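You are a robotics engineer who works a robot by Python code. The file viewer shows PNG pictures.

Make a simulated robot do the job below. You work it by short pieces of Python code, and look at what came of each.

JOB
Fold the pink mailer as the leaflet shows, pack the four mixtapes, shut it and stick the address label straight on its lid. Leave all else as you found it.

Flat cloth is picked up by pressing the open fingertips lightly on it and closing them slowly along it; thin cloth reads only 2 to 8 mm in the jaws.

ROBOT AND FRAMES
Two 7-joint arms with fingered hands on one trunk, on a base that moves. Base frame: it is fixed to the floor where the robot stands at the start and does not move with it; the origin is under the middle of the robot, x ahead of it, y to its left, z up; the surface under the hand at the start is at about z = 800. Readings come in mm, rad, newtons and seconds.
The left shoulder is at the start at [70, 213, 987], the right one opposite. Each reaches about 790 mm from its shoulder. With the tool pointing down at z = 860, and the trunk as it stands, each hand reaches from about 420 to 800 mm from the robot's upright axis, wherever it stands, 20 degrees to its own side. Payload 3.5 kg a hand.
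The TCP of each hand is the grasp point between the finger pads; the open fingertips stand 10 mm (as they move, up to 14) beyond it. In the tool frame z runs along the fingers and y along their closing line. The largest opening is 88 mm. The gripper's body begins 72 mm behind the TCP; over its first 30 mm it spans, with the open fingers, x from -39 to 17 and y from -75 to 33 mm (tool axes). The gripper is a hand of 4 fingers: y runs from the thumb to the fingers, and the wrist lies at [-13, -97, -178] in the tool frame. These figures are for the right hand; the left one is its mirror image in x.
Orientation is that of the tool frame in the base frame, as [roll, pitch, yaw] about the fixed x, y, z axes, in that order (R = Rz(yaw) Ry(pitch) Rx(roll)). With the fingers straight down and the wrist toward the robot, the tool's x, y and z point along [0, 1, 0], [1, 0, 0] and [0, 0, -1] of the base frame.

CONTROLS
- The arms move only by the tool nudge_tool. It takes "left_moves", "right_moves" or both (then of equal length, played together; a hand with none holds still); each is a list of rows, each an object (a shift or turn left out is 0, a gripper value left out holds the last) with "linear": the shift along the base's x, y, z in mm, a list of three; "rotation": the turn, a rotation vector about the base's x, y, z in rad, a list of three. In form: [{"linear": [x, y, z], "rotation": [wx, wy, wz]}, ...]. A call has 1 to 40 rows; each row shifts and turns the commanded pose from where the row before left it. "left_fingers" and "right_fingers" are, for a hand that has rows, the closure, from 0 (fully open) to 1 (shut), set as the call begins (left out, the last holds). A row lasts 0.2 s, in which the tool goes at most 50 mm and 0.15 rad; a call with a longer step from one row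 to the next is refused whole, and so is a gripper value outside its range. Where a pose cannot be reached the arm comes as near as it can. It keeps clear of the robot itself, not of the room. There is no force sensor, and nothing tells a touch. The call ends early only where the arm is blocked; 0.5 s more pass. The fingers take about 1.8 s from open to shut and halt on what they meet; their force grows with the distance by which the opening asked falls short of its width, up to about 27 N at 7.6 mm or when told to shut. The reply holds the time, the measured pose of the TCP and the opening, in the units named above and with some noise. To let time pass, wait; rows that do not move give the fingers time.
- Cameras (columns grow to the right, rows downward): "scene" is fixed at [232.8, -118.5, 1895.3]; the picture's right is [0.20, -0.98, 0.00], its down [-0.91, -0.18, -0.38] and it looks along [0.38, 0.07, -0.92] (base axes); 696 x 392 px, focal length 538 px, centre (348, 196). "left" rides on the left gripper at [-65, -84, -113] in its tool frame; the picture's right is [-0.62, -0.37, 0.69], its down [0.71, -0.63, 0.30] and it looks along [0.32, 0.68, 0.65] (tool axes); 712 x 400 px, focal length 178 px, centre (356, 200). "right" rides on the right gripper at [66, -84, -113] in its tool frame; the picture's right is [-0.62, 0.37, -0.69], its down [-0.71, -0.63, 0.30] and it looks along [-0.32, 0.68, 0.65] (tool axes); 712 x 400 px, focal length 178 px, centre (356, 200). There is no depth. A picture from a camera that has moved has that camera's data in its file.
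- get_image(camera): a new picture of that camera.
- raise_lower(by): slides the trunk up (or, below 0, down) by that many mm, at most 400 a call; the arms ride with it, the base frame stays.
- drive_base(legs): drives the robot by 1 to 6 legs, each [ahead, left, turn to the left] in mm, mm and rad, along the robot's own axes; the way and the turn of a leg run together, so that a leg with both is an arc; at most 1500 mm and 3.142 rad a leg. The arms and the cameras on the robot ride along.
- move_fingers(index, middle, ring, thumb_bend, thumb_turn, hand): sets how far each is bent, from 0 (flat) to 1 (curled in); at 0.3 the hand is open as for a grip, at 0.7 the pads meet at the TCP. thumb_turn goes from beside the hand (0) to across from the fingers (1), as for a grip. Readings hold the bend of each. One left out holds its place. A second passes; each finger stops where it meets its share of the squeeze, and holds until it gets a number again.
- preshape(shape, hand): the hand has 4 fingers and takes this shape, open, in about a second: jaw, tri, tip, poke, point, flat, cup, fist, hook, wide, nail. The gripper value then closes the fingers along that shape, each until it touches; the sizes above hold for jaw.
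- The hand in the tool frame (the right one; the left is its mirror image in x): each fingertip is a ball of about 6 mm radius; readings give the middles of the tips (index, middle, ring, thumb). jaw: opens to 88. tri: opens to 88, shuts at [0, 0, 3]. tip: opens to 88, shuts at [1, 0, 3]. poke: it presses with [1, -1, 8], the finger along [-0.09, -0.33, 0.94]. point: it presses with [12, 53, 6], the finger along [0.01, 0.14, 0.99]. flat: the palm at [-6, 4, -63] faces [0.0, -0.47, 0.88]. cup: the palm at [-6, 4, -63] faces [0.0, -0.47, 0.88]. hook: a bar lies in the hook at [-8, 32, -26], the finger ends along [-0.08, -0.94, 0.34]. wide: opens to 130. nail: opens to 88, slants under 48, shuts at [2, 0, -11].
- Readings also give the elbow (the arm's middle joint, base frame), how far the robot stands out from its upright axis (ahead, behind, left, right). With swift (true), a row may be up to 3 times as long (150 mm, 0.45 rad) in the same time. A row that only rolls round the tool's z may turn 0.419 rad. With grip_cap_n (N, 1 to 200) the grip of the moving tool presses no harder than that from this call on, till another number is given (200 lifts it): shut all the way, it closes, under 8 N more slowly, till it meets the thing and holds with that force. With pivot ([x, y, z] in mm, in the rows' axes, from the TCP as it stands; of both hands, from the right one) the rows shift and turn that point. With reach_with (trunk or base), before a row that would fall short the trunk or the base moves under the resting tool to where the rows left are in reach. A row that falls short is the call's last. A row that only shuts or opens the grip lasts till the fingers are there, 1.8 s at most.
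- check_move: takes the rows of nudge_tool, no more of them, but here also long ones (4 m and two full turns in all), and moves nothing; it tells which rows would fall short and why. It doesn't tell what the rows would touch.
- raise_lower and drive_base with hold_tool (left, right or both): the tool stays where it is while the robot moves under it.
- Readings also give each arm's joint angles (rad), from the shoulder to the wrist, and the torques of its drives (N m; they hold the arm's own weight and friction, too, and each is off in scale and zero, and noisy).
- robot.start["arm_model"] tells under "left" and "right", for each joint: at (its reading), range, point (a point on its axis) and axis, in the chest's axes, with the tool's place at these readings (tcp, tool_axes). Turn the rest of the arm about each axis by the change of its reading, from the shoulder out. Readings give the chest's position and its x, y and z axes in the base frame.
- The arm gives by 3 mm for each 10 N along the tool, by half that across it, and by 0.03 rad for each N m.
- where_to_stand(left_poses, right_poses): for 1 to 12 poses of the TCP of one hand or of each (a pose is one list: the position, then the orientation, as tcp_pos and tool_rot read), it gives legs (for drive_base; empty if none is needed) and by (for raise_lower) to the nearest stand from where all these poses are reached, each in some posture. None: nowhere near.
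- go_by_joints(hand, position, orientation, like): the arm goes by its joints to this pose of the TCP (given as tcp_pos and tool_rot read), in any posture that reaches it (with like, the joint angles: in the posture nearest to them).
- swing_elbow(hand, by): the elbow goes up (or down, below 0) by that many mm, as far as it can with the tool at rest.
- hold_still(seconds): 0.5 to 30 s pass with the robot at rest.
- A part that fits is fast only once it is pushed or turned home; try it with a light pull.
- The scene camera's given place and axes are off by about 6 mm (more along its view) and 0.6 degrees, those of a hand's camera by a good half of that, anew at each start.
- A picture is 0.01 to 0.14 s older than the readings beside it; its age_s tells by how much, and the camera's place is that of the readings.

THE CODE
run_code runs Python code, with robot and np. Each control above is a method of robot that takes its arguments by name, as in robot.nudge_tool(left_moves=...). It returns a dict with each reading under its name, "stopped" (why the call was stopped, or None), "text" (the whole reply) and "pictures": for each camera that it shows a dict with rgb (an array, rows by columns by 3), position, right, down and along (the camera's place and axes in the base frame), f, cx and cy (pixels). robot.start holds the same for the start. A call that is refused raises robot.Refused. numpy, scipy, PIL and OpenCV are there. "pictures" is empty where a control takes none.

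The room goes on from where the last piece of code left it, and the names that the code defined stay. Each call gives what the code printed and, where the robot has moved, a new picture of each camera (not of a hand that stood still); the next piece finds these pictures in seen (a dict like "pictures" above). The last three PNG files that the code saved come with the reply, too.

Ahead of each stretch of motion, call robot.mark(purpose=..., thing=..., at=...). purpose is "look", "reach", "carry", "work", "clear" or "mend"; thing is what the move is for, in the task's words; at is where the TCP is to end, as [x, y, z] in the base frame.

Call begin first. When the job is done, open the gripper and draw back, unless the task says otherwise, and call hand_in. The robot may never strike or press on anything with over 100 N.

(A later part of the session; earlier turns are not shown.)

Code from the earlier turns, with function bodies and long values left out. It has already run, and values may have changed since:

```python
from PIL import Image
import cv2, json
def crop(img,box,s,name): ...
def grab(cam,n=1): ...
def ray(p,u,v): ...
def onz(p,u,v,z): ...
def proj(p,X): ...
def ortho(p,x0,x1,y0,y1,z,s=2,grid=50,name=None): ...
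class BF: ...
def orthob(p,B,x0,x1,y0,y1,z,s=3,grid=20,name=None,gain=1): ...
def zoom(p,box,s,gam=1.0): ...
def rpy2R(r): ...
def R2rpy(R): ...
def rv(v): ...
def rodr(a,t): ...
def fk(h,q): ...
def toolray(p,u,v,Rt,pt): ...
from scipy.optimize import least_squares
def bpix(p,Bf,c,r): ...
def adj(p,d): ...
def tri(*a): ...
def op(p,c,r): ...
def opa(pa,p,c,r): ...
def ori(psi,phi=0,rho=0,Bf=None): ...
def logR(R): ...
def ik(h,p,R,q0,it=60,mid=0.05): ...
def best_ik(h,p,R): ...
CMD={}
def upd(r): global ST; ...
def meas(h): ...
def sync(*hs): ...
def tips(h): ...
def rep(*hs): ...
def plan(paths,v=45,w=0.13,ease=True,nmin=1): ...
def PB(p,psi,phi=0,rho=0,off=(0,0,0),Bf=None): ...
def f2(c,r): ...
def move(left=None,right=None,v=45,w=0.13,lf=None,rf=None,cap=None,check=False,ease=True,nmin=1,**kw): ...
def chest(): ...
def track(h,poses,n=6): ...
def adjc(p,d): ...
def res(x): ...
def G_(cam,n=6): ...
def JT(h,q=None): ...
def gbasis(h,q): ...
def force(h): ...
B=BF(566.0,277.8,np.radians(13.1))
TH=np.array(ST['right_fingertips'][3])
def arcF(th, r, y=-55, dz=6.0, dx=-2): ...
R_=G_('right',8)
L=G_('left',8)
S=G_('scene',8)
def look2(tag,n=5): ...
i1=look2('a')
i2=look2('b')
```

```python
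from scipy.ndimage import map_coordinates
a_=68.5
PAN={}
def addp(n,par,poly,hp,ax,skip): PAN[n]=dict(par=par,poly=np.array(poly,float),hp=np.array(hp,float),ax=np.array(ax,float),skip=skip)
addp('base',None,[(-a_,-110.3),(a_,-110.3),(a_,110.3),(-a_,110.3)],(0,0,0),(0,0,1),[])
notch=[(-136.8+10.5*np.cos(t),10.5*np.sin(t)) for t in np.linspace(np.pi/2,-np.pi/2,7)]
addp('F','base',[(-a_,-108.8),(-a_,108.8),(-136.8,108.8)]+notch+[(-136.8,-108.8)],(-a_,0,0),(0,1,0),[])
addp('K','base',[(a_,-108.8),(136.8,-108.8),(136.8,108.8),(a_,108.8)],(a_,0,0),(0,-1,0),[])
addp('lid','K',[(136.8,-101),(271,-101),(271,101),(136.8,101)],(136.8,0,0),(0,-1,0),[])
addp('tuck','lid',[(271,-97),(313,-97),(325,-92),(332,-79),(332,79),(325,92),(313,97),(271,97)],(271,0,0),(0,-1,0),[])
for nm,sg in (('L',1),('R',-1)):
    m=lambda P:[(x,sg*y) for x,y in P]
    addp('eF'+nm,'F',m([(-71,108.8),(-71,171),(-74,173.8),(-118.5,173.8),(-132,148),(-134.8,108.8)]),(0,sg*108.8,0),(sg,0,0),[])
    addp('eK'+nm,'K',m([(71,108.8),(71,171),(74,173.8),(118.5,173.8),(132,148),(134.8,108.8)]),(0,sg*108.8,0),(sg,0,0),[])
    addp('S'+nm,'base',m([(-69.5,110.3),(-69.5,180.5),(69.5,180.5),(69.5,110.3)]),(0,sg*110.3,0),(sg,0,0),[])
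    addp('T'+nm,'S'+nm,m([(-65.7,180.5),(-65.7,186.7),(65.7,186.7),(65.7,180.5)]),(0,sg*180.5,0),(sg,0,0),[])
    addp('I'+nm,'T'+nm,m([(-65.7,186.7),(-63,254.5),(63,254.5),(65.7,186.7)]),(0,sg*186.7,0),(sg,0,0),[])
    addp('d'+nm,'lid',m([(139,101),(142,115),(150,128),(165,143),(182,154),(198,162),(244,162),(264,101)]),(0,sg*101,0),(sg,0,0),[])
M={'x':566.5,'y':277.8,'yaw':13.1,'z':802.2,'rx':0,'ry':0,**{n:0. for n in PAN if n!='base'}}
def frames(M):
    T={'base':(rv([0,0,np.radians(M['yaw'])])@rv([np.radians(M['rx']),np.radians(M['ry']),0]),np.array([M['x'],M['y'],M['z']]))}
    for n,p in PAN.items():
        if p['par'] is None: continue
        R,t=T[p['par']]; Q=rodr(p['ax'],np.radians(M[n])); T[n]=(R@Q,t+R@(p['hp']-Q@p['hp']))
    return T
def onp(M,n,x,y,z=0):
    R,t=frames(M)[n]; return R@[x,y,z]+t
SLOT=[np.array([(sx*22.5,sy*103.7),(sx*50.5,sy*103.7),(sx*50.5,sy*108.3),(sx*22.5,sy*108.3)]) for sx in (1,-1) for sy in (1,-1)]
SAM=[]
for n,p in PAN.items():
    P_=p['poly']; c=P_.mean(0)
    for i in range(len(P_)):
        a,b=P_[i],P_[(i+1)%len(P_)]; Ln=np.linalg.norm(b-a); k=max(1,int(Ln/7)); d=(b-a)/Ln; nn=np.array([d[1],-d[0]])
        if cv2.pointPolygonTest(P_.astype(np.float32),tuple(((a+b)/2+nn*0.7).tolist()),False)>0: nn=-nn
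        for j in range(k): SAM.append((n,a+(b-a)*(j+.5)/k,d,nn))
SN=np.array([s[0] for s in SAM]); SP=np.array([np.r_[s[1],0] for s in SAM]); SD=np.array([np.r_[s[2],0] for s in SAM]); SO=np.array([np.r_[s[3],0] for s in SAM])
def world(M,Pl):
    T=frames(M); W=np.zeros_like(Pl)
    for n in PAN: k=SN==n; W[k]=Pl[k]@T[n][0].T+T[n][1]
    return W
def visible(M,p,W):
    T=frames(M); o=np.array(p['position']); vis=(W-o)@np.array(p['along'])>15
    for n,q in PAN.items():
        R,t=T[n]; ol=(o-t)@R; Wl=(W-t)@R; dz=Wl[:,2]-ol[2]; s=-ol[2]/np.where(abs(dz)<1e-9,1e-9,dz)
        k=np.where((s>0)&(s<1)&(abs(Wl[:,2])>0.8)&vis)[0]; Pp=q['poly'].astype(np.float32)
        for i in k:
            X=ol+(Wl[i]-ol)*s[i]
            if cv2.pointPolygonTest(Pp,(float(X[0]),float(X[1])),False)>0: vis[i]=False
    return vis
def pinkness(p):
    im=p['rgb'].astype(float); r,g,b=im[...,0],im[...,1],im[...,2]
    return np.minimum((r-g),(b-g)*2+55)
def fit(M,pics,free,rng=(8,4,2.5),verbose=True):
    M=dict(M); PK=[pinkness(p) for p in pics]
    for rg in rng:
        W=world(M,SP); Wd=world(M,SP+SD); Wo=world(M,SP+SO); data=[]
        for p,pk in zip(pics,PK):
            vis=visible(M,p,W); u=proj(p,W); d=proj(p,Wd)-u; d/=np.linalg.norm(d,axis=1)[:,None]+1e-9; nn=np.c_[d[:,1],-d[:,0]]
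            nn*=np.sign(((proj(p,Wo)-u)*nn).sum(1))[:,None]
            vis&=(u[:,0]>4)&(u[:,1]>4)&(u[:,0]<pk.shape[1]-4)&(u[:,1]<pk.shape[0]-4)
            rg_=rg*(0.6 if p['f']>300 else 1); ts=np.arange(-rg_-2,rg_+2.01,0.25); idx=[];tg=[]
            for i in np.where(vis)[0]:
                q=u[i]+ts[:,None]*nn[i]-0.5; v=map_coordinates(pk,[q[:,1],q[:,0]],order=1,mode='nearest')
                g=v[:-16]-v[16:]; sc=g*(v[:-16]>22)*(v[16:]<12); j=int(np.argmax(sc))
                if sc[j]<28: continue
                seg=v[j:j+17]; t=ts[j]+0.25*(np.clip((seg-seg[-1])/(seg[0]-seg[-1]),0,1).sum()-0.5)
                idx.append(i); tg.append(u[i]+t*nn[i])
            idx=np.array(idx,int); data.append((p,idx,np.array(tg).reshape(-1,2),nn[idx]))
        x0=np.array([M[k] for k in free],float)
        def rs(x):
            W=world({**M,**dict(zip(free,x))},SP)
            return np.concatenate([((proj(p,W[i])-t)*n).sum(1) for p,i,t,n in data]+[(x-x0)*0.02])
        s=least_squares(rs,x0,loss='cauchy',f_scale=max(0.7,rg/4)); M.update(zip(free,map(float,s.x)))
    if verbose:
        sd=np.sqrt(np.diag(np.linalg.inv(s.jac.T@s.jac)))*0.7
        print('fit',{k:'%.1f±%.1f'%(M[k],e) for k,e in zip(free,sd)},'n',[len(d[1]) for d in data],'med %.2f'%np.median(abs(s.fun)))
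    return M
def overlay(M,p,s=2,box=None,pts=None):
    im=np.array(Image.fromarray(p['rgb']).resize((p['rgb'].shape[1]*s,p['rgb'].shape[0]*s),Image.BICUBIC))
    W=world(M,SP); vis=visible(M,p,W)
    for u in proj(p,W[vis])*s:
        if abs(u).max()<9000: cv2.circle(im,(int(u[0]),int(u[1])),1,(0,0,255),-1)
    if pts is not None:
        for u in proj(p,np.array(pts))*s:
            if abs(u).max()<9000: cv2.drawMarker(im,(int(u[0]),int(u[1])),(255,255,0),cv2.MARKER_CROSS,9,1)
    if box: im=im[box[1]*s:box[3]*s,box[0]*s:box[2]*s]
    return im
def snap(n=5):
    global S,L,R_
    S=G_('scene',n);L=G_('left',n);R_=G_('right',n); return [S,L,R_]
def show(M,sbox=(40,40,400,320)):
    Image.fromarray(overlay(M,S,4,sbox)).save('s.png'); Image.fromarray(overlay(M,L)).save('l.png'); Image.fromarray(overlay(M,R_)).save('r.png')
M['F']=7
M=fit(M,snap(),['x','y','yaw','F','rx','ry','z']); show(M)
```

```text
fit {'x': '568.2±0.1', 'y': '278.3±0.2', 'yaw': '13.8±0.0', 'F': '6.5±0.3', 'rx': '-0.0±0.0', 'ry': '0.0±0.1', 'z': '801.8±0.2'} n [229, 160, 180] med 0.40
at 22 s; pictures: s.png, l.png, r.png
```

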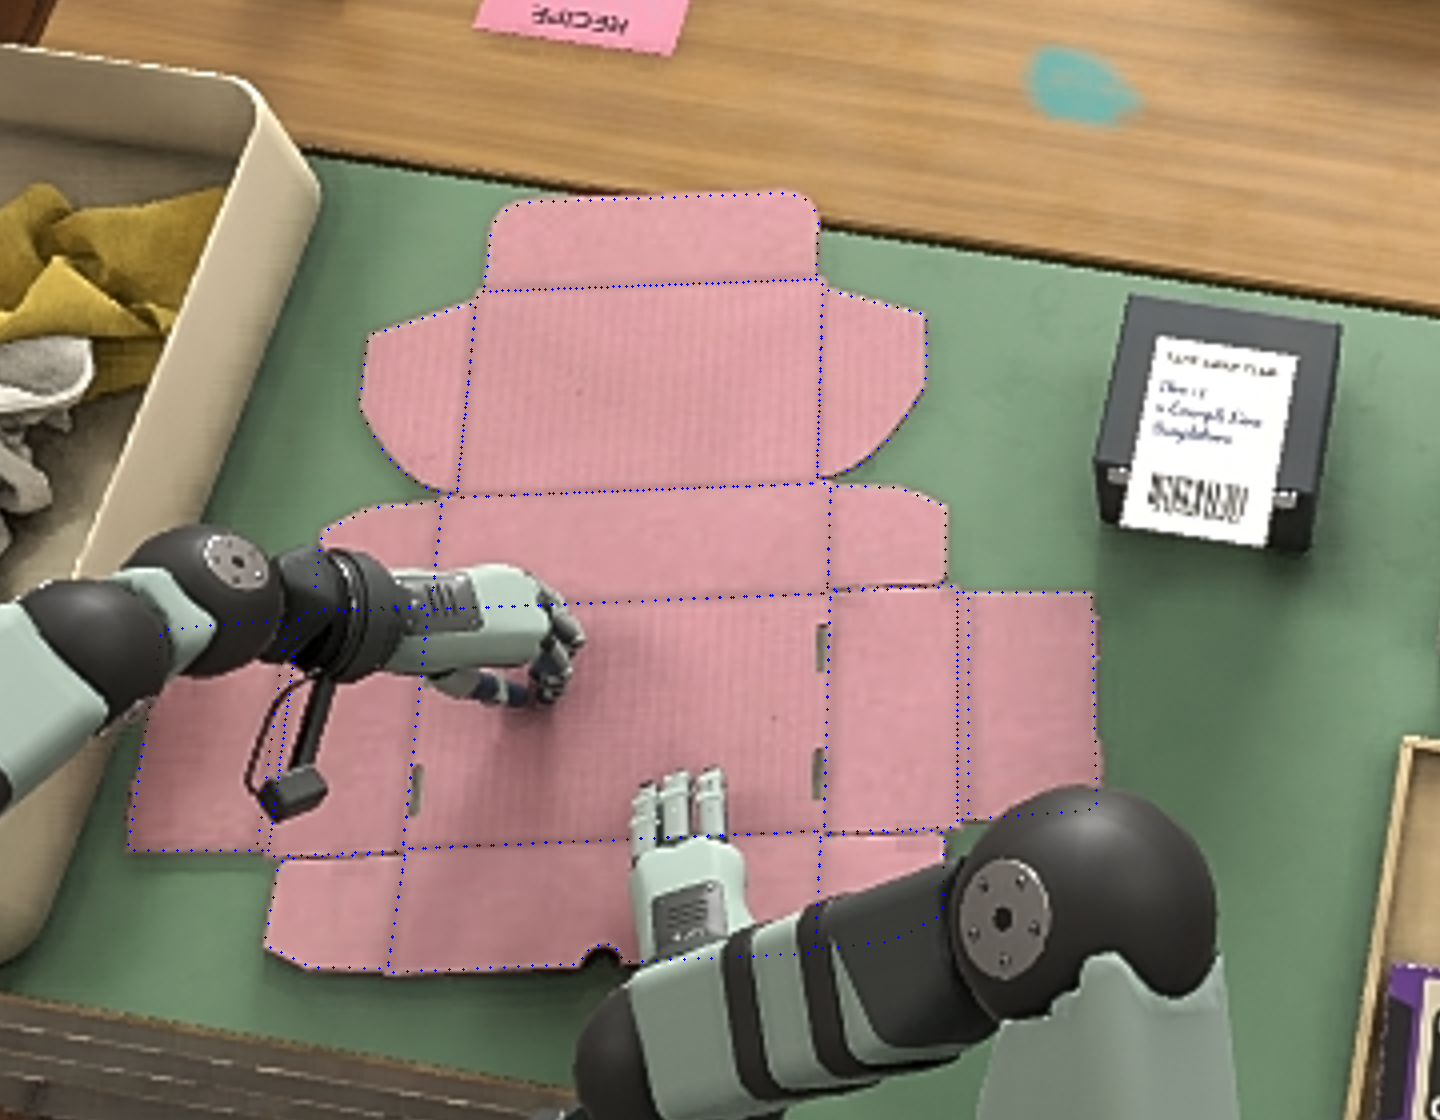

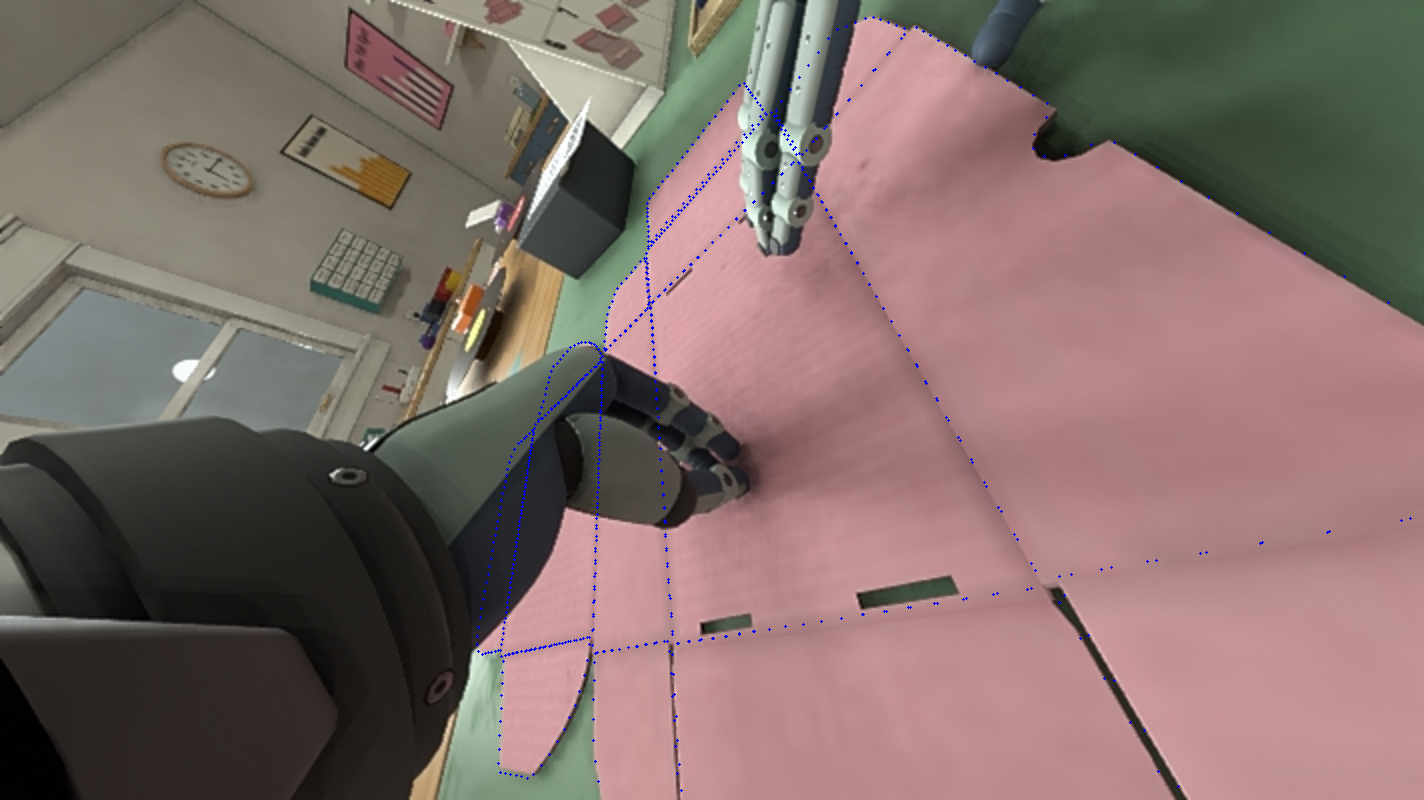

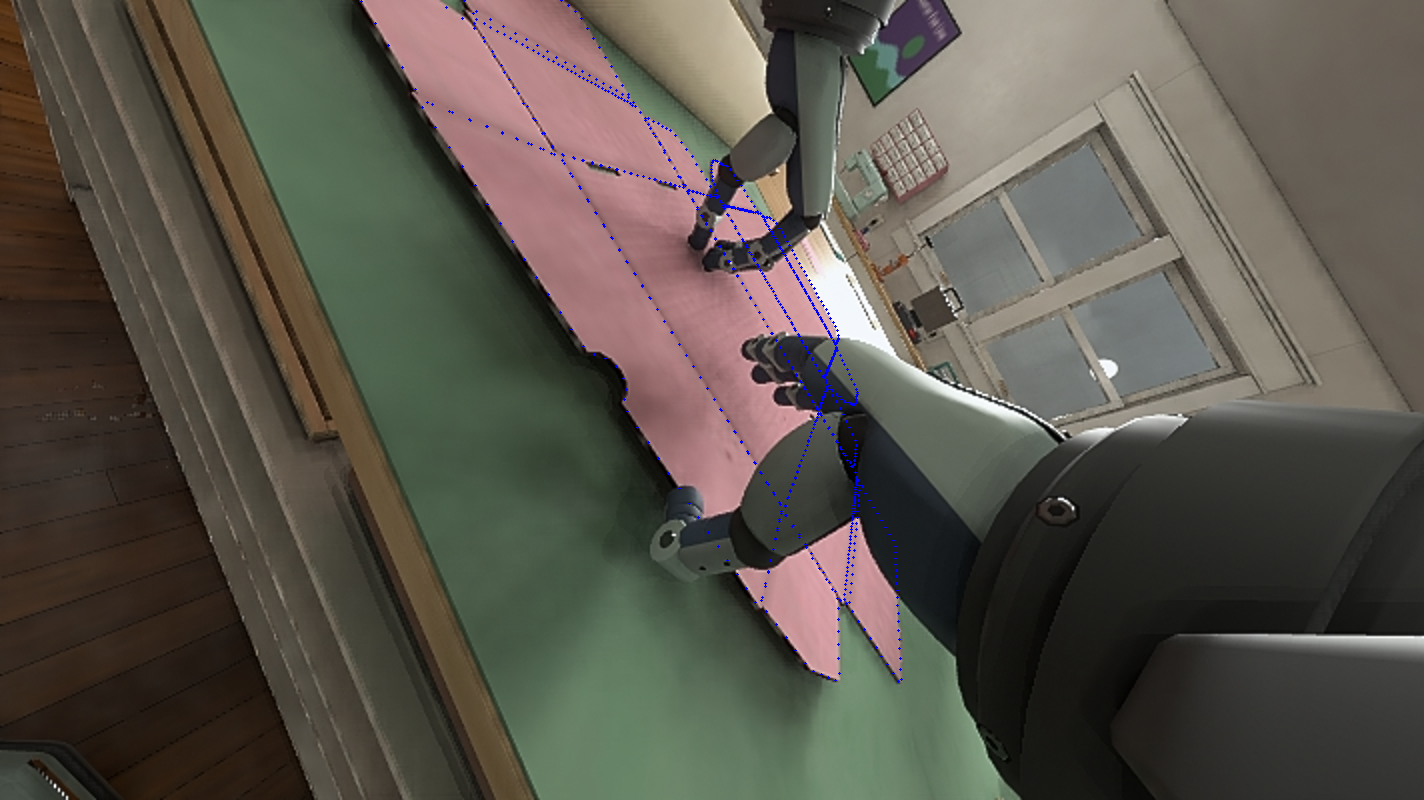

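```python
robot.mark(purpose='work',thing='pink mailer: fold up the front wall',at=B.w([-105,-50,32]).tolist())
def stepF(th,inw):
    t=np.radians(th); t0=np.radians(6.5)
    return (-138.5+68.3*(np.cos(t0)-np.cos(t))+inw*np.cos(t),-55,15+68.3*(np.sin(t)-np.sin(t0))-inw*np.sin(t))
move(right=[PB(stepF(12,1.2),15,11,off=TH),PB(stepF(20,2.2),15,13,off=TH),PB(stepF(28,3),15,15,off=TH)],v=5,ease=False)
rep()
M['F']=25; M=fit(M,snap(),['x','y','yaw','F','rx','ry'],rng=(14,8,4,2.5)); 
Image.fromarray(np.vstack([overlay(M,L,3,(330,0,712,200)),overlay(M,R_,3,(130,130,512,360))])).save('f.png')
```

```text
left tcp [17.6 48.4 15. ] err [ 2.6 -1.6  6. ] rot [-0.005 -0.003  0.002] gap 1.9 bend [0.69, 0.69, 0.69, 0.71, 1.0]
   tips [[15.3, 40.9, 11.5], [29.1, 45.1, 12.2], [41.6, 48.9, 14.5], [15.5, 55.2, 12.1]] 
   tool [[-4.8, 6.2, 3.5], [9.6, 7.0, 2.8], [22.7, 7.8, 0.6], [0.4, -7.2, 2.9]] 
   q [1.792, 0.44, 0.764, 1.237, 0.222, -0.538, -1.595] tq [8.07, -2.28, 0.09, -0.78, 0.88, 0.09, -0.07]
right tcp [-106.4  -50.7   32.6] err [-1.8 -0.5 -0.3] rot [0.005 0.002 0.002] gap 83.8 bend [0.09, 0.12, 0.12, 0.38, 1.0]
   tips [[-44.1, -26.1, 62.1], [-35.4, -40.3, 57.2], [-35.7, -59.1, 60.7], [-134.2, -56.8, 35.8]] 
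   tool [[7.7, 71.9, -11.3], [-8.3, 75.2, -5.4], [-26.4, 71.1, -10.3], [1.4, -26.7, -10.4]] 
   q [1.88, 0.051, 0.962, 2.026, 0.969, 0.867, 0.077] tq [15.03, 2.01, 5.55, -2.46, -0.13, 1.45, -0.01]
fit {'x': '567.8±0.2', 'y': '276.3±0.1', 'yaw': '14.8±0.1', 'F': '27.4±0.2', 'rx': '-0.1±0.1', 'ry': '-0.2±0.1'} n [231, 129, 174] med 0.84
at 23 s; pictures: scene, right, f.png
```

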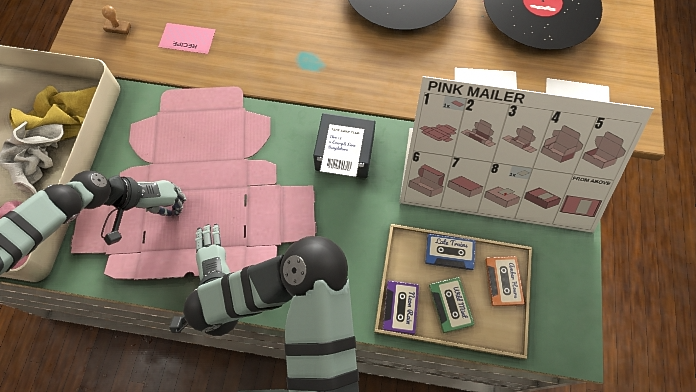

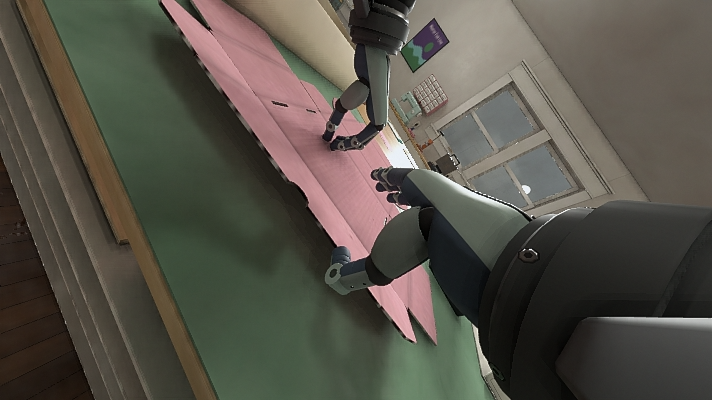

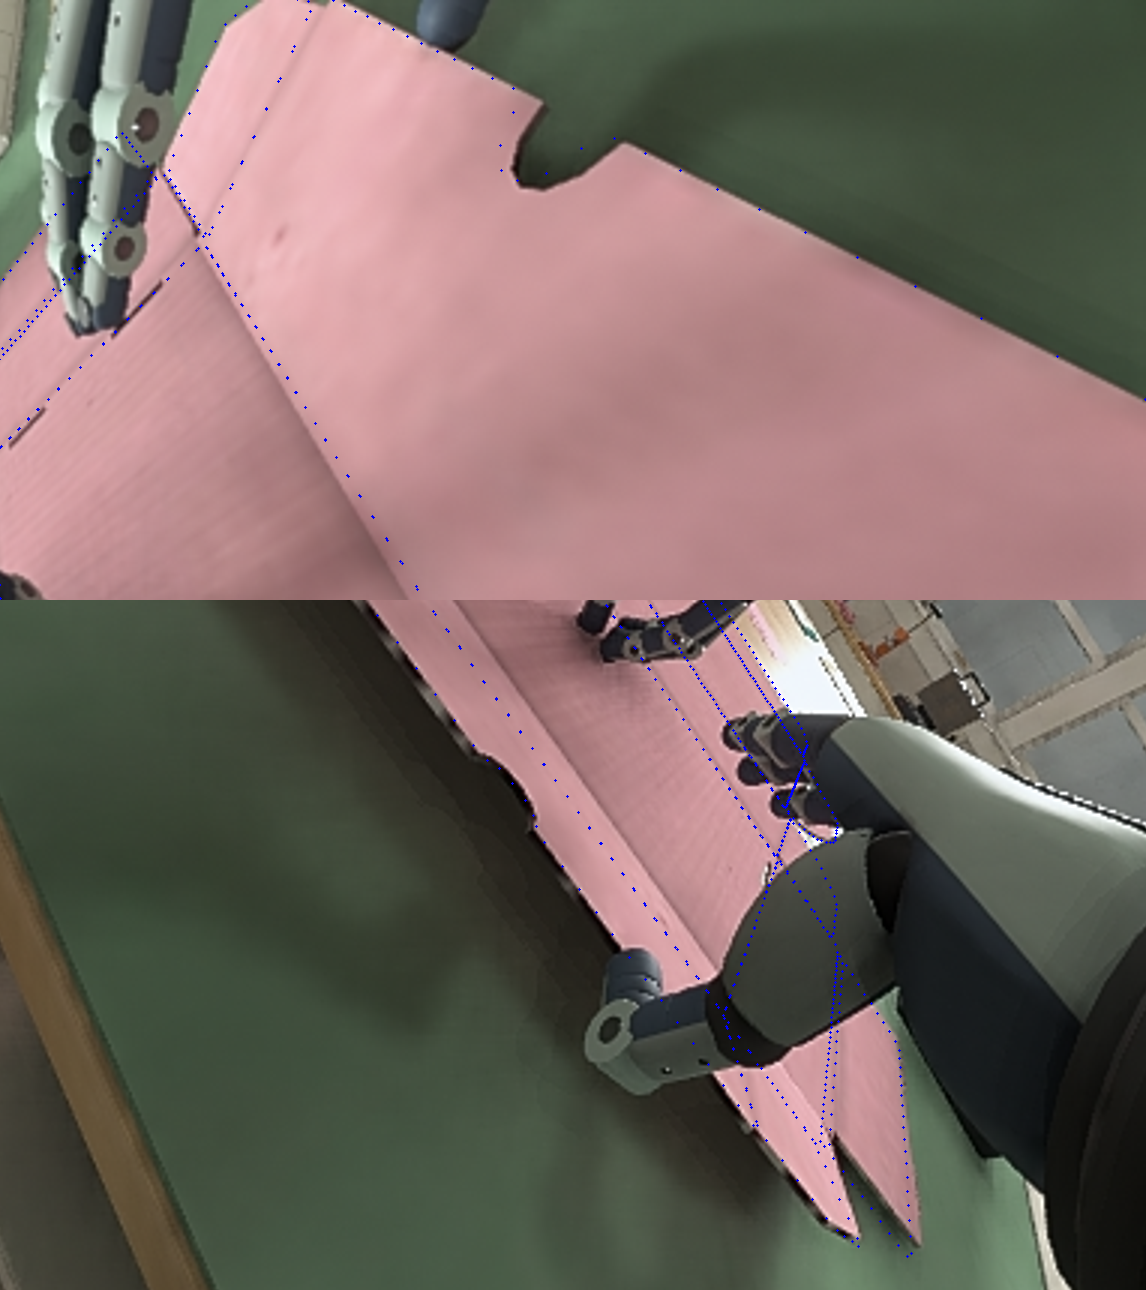

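```python
M2=dict(M,ry=2.2,z=804.5,K=2.2,F=22,x=570)
M2=fit(M2,[S,L,R_],['x','y','yaw','F','rx','ry','z','K','SL','SR','eFR','eFL'],rng=(6,4,2.5)); show(M2); print(force('left'),force('right'))
```

```text
fit {'x': '570.4±0.1', 'y': '277.4±0.2', 'yaw': '14.7±0.1', 'F': '17.9±0.4', 'rx': '-0.0±0.1', 'ry': '2.8±0.2', 'z': '805.2±0.3', 'K': '2.8±0.2', 'SL': '0.8±0.3', 'SR': '-0.2±0.2', 'eFR': '-2.1±0.5', 'eFL': '0.3±0.4'} n [232, 129, 194] med 0.39
(array([-0.8,  1.7, 15.4]), array([-7.84, -1.54, -3.68,  1.47,  1.66,  0.16, -0.11])) (array([-1.7, -1. , -3.7]), array([ 1.81,  1.07,  1.94, -1.42, -0.12,  0.63, -0.07]))
at 23 s; pictures: s.png, l.png, r.png
```

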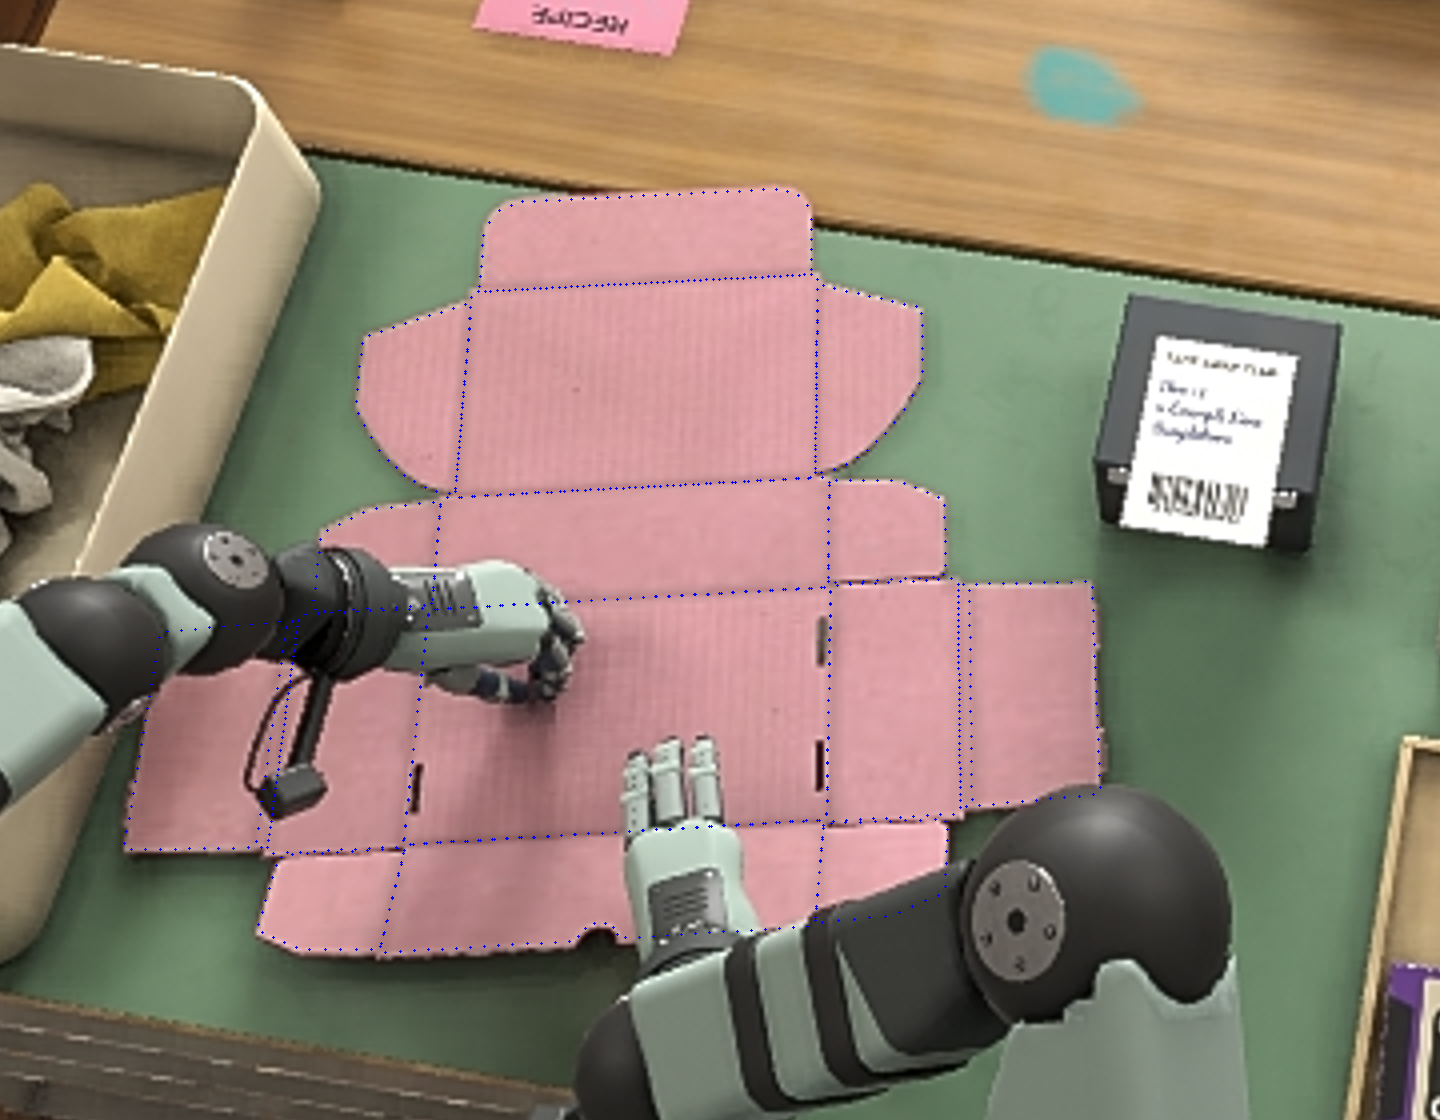

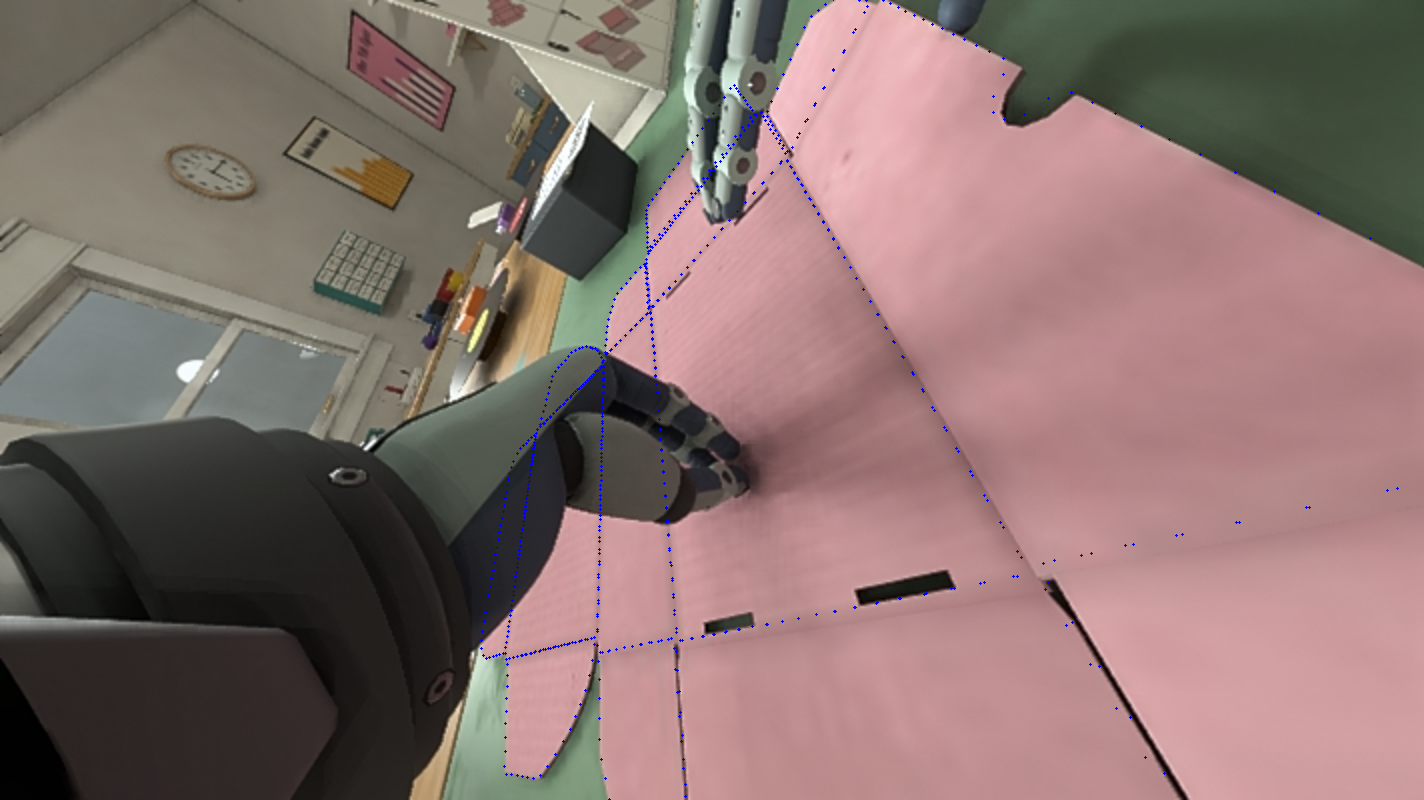

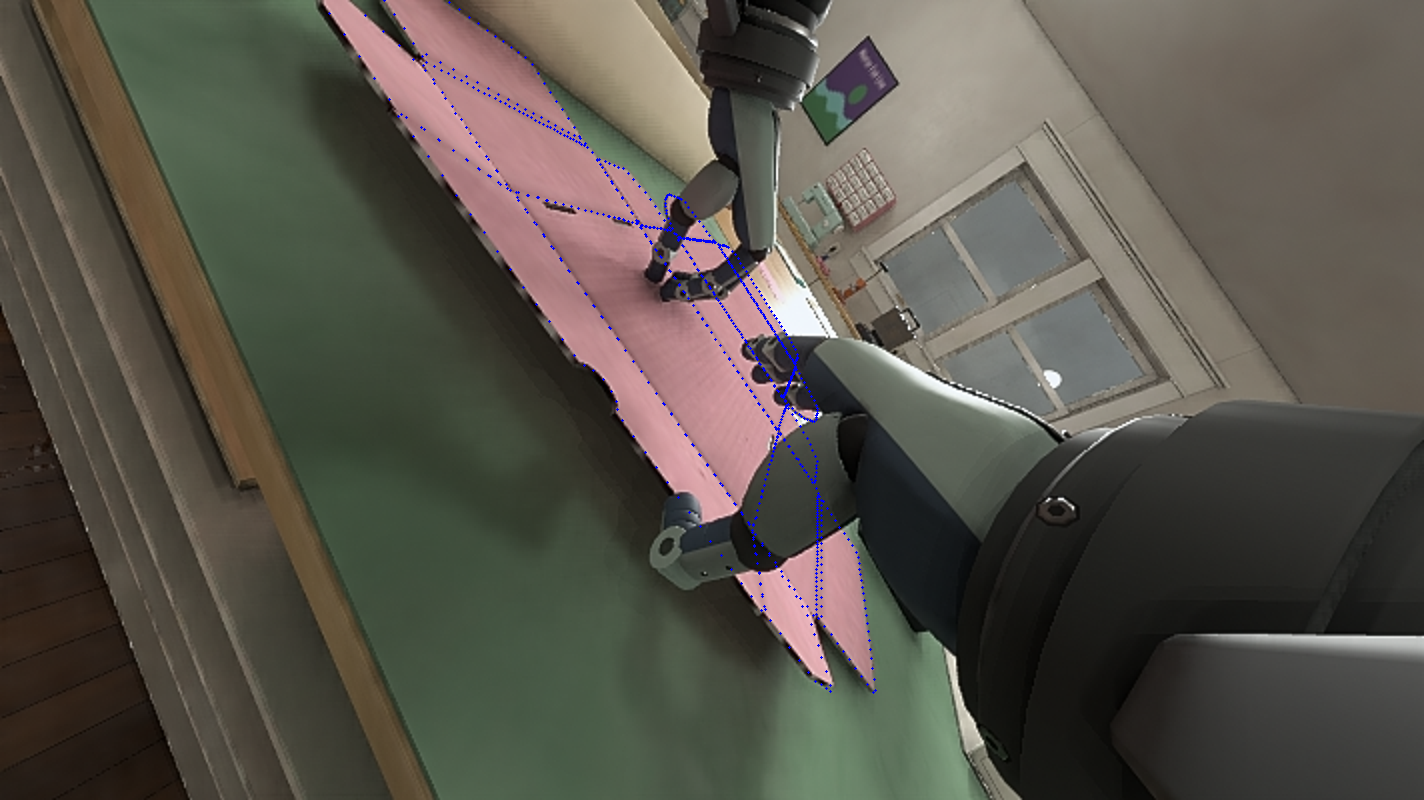

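```python
M=dict(M2)
def setB(M):
    global B
    B=BF(M['x'],M['y'],np.radians(M['yaw']))
setB(M)
def cpt(h,off): return B.l(CMD[h][0]+CMD[h][1]@np.array(off))
print(cpt('right',TH),B.l(tips('right')[3]))
def aF(t,r,y=-55,hz=2): t=np.radians(t); return (-68.5-r*np.cos(t),y,hz+r*np.sin(t))
Rp=[PB(aF(t,r,y,hz),14,15,off=TH) for t,r,y,hz in ((35,70,-53,6),(48,70,-53,4),(62,69.5,-53,3),(76,67,-53,2),(90,60,-53,2),(105,54,-53,2))]
p,R=CMD['left']; Lp=[(p+[0,0,-1.5],R)]*len(Rp)
move(left=Lp,right=Rp,v=8)
rep()
M.update(F=105,ry=0,z=801.8,K=0,eFR=0,eFL=0,SL=0,SR=0); M=fit(M,snap(),['x','y','yaw','F','ry','z'],rng=(14,8,4,2.5)); show(M)
```

```text
[-133.98770468  -49.79890223   37.92471355] [-139.95821234  -51.42534589   35.77648828]
left tcp [17.7 50.4 13.8] err [ 5.4 -0.7  6.3] rot [-0.004 -0.007  0.001] gap 3.9 bend [0.69, 0.69, 0.69, 0.68, 1.0]
   tips [[15.1, 43.0, 10.3], [29.0, 46.8, 11.1], [41.7, 50.2, 13.4], [15.8, 57.3, 11.8]] 
   tool [[-4.8, 6.2, 3.5], [9.6, 7.0, 2.8], [22.7, 7.8, 0.6], [0.4, -7.2, 2.0]] 
   q [1.784, 0.435, 0.764, 1.222, 0.216, -0.539, -1.599] tq [8.11, -1.31, 0.12, 0.26, 0.92, -0.56, 0.04]
right tcp [-32.9 -48.2  52.5] err [-2.2  0.4  3.3] rot [0.004 0.    0.001] gap 82.7 bend [0.09, 0.12, 0.12, 0.38, 1.0]
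   tips [[29.8, -24.7, 82.1], [38.3, -39.1, 77.2], [37.6, -57.9, 80.8], [-60.4, -53.2, 57.1]] 
   tool [[7.7, 71.9, -11.3], [-8.3, 75.2, -5.4], [-26.4, 71.1, -10.3], [1.9, -25.8, -11.7]] 
   q [1.918, 0.115, 0.913, 1.782, 0.675, 0.665, -0.284] tq [14.14, 2.47, 3.92, -3.48, -0.12, 0.92, -0.08]
fit {'x': '579.7±0.2', 'y': '278.6±0.2', 'yaw': '19.2±0.0', 'F': '115.3±1.5', 'ry': '0.0±0.1', 'z': '802.5±0.2'} n [253, 83, 124] med 0.47
at 26 s; pictures: scene, right, s.png, l.png, r.png
```

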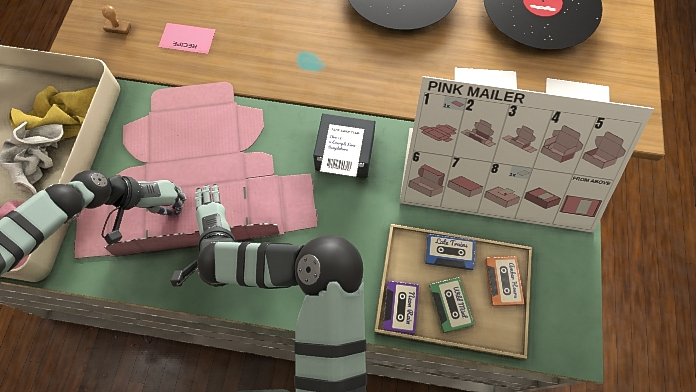

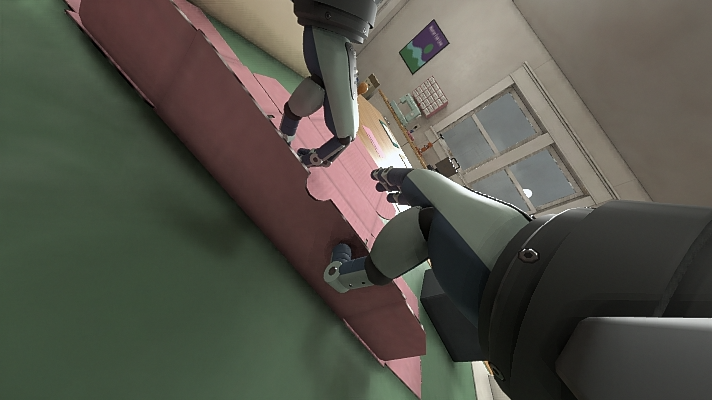

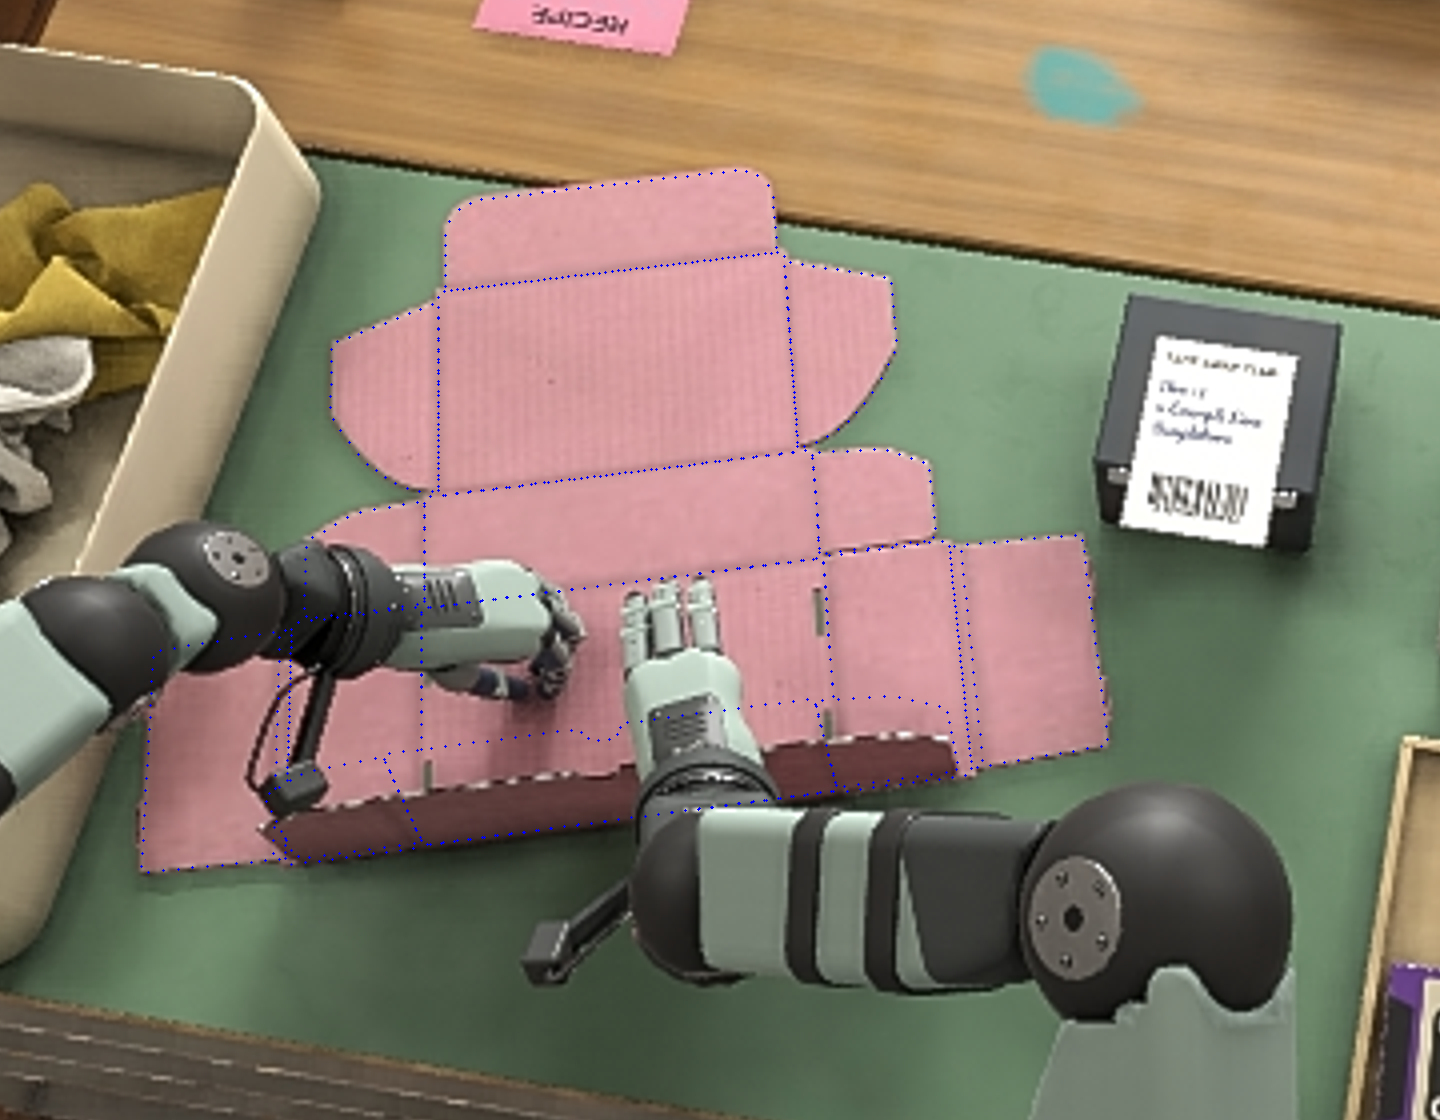

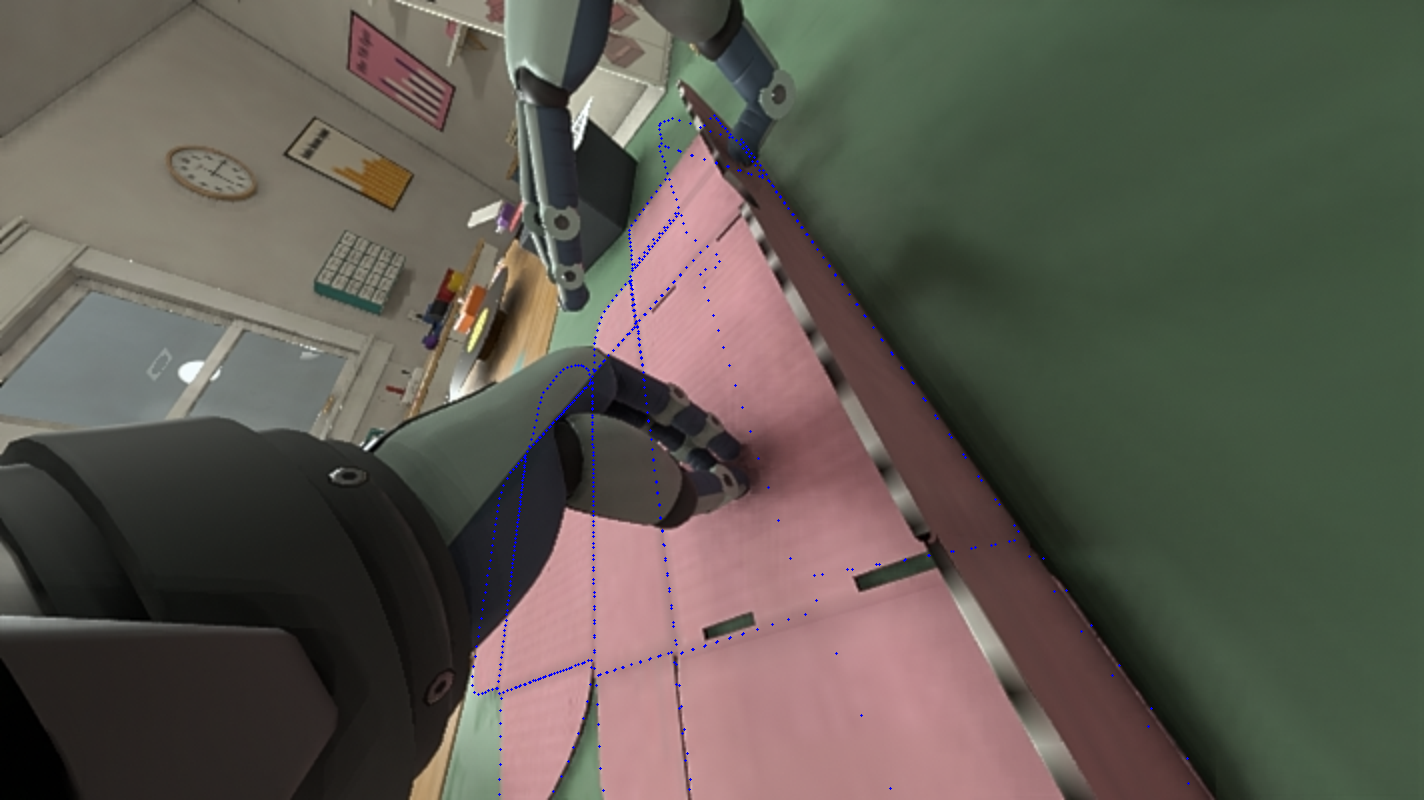

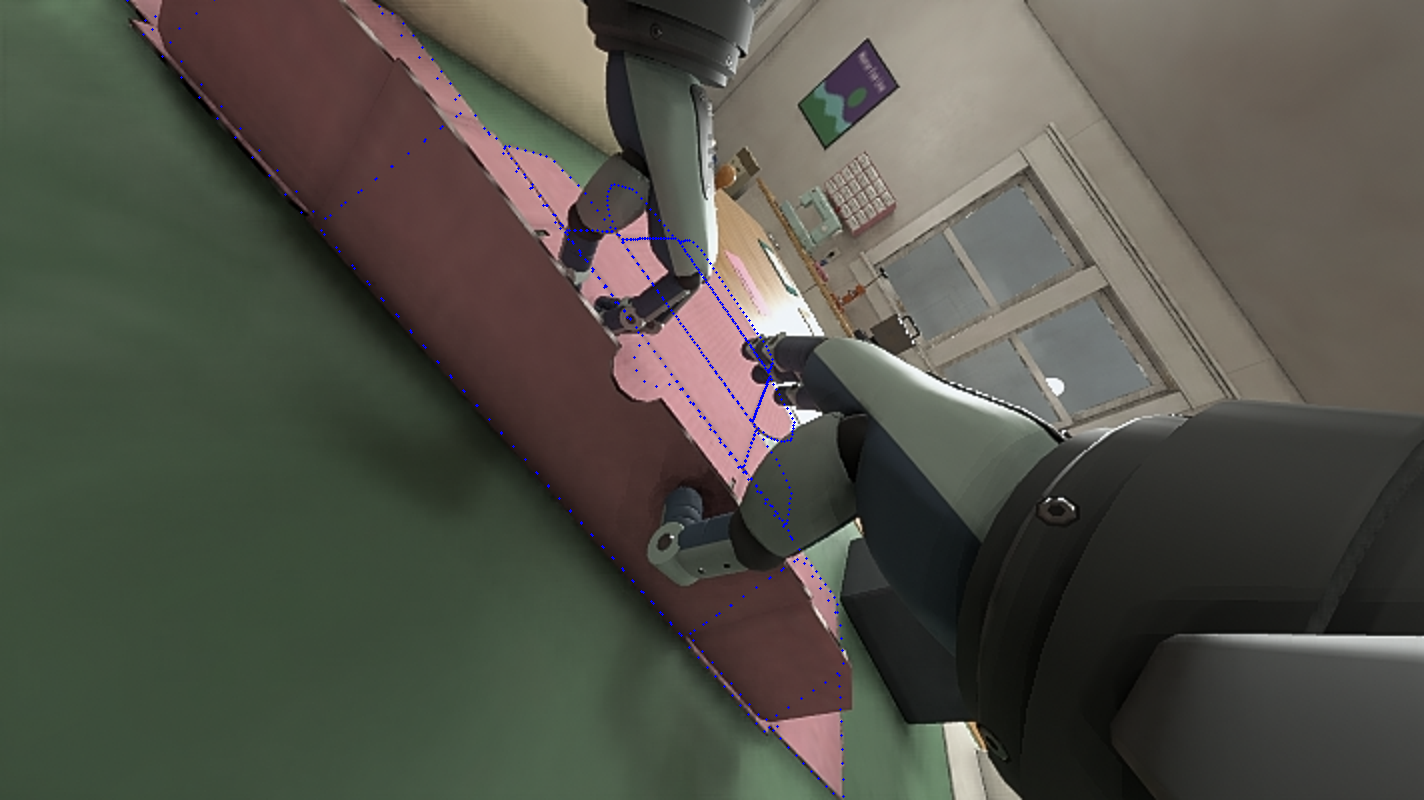

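```python
def feat(p):
    im=cv2.GaussianBlur(p['rgb'].astype(np.float32),(0,0),0.6); r,g,b=im[...,0],im[...,1],im[...,2]
    c=(r-g)/(r+g+25); pk=np.minimum(c,((b-g)/(r+g+25))*2+0.2)
    return np.stack([pk*6,np.log(r+12)*1.3],-1)
def desc(n):
    out=[n]
    for k,p in PAN.items():
        if p['par']==n: out+=desc(k)
    return out
def edgeq(M,p,ft,sel=None):
    W=world(M,SP); vis=visible(M,p,W); u=proj(p,W); d=proj(p,world(M,SP+SD))-u; d/=np.linalg.norm(d,axis=1)[:,None]+1e-9; nn=np.c_[d[:,1],-d[:,0]]
    nn*=np.sign(((proj(p,world(M,SP+SO))-u)*nn).sum(1))[:,None]
    vis&=(u[:,0]>4)&(u[:,1]>4)&(u[:,0]<ft.shape[1]-4)&(u[:,1]<ft.shape[0]-4)
    if sel is not None: vis&=sel
    return vis,u,nn
def samp(ft,q): return np.stack([map_coordinates(ft[...,c],[q[...,1]-.5,q[...,0]-.5],order=1,mode='nearest') for c in (0,1)],-1)
def scan(M,pics,key,vals,own=True):
    sel=np.isin(SN,desc(key) if not own else [key]+[k for k in desc(key) if k[0] in 'eTI' and key[0]!='e']); FT=[feat(p) for p in pics]; sc=[]
    for v in vals:
        Mv={**M,key:float(v)}; t=0
        for p,ft in zip(pics,FT):
            vis,u,nn=edgeq(Mv,p,ft,sel); a=samp(ft,u[vis]-2*nn[vis]); b=samp(ft,u[vis]+2*nn[vis])
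            t+=(np.minimum(np.linalg.norm(a-b,axis=1),0.8)*(a[:,0]>0.25)).sum()
        sc.append(t)
    return {**M,key:float(vals[int(np.argmax(sc))])}
def fit(M,pics,free,rng=(6,3,2),verbose=True,tie=None):
    M=dict(M); FT=[feat(p) for p in pics]
    for rg in rng:
        data=[]
        for p,ft in zip(pics,FT):
            vis,u,nn=edgeq(M,p,ft); rg_=rg*(0.6 if p['f']>300 else 1); ts=np.arange(-rg_-1.5,rg_+1.51,0.25); I=np.where(vis)[0]
            if len(I)==0: continue
            v=samp(ft,u[I,None,:]+ts[None,:,None]*nn[I,None,:]); g=np.linalg.norm(v[:,:-12]-v[:,12:],axis=-1)*(v[:,:-12,0]>0.25)
            j=g.argmax(1); ok=(g.max(1)>0.4)&(j>0)&(j<g.shape[1]-1); t=ts[j]+1.5
            data.append((p,I[ok],(u[I]+t[:,None]*nn[I])[ok],nn[I][ok]))
        x0=np.array([M[k] for k in free],float)
        def rs(x):
            W=world({**M,**dict(zip(free,x))},SP)
            return np.concatenate([((proj(p,W[i])-t)*n).sum(1) for p,i,t,n in data]+[(x-x0)*0.03])
        s=least_squares(rs,x0,loss='cauchy',f_scale=max(0.7,rg/4)); M.update(zip(free,map(float,s.x)))
    if verbose:
        sd=np.sqrt(np.diag(np.linalg.inv(s.jac.T@s.jac)))*0.7
        print('fit',{k:'%.1f±%.1f'%(M[k],e) for k,e in zip(free,sd)},'n',[len(d[1]) for d in data],'med %.2f'%np.median(abs(s.fun)))
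    return M
def show1(M,lbox=(200,0,712,400),rbox=(0,0,512,400),sbox=(50,50,350,300)):
    a=overlay(M,S,4,sbox); b=np.vstack([overlay(M,L,2,lbox),overlay(M,R_,2,rbox)])
    Image.fromarray(a).save('s.png'); Image.fromarray(b).save('h.png')
M.update(z=802,ry=0); M=scan(M,[S,L,R_],'F',np.arange(70,120,2)); print(M['F'])
M=fit(M,[S,L,R_],['x','y','yaw','F','eFL','eFR']); show1(M)
```

```text
94.0
fit {'x': '579.0±0.1', 'y': '277.8±0.2', 'yaw': '19.2±0.0', 'F': '94.5±0.1', 'eFL': '-1.8±0.4', 'eFR': '-2.3±0.5'} n [257, 226, 280] med 0.47
at 26 s; pictures: s.png, h.png
```

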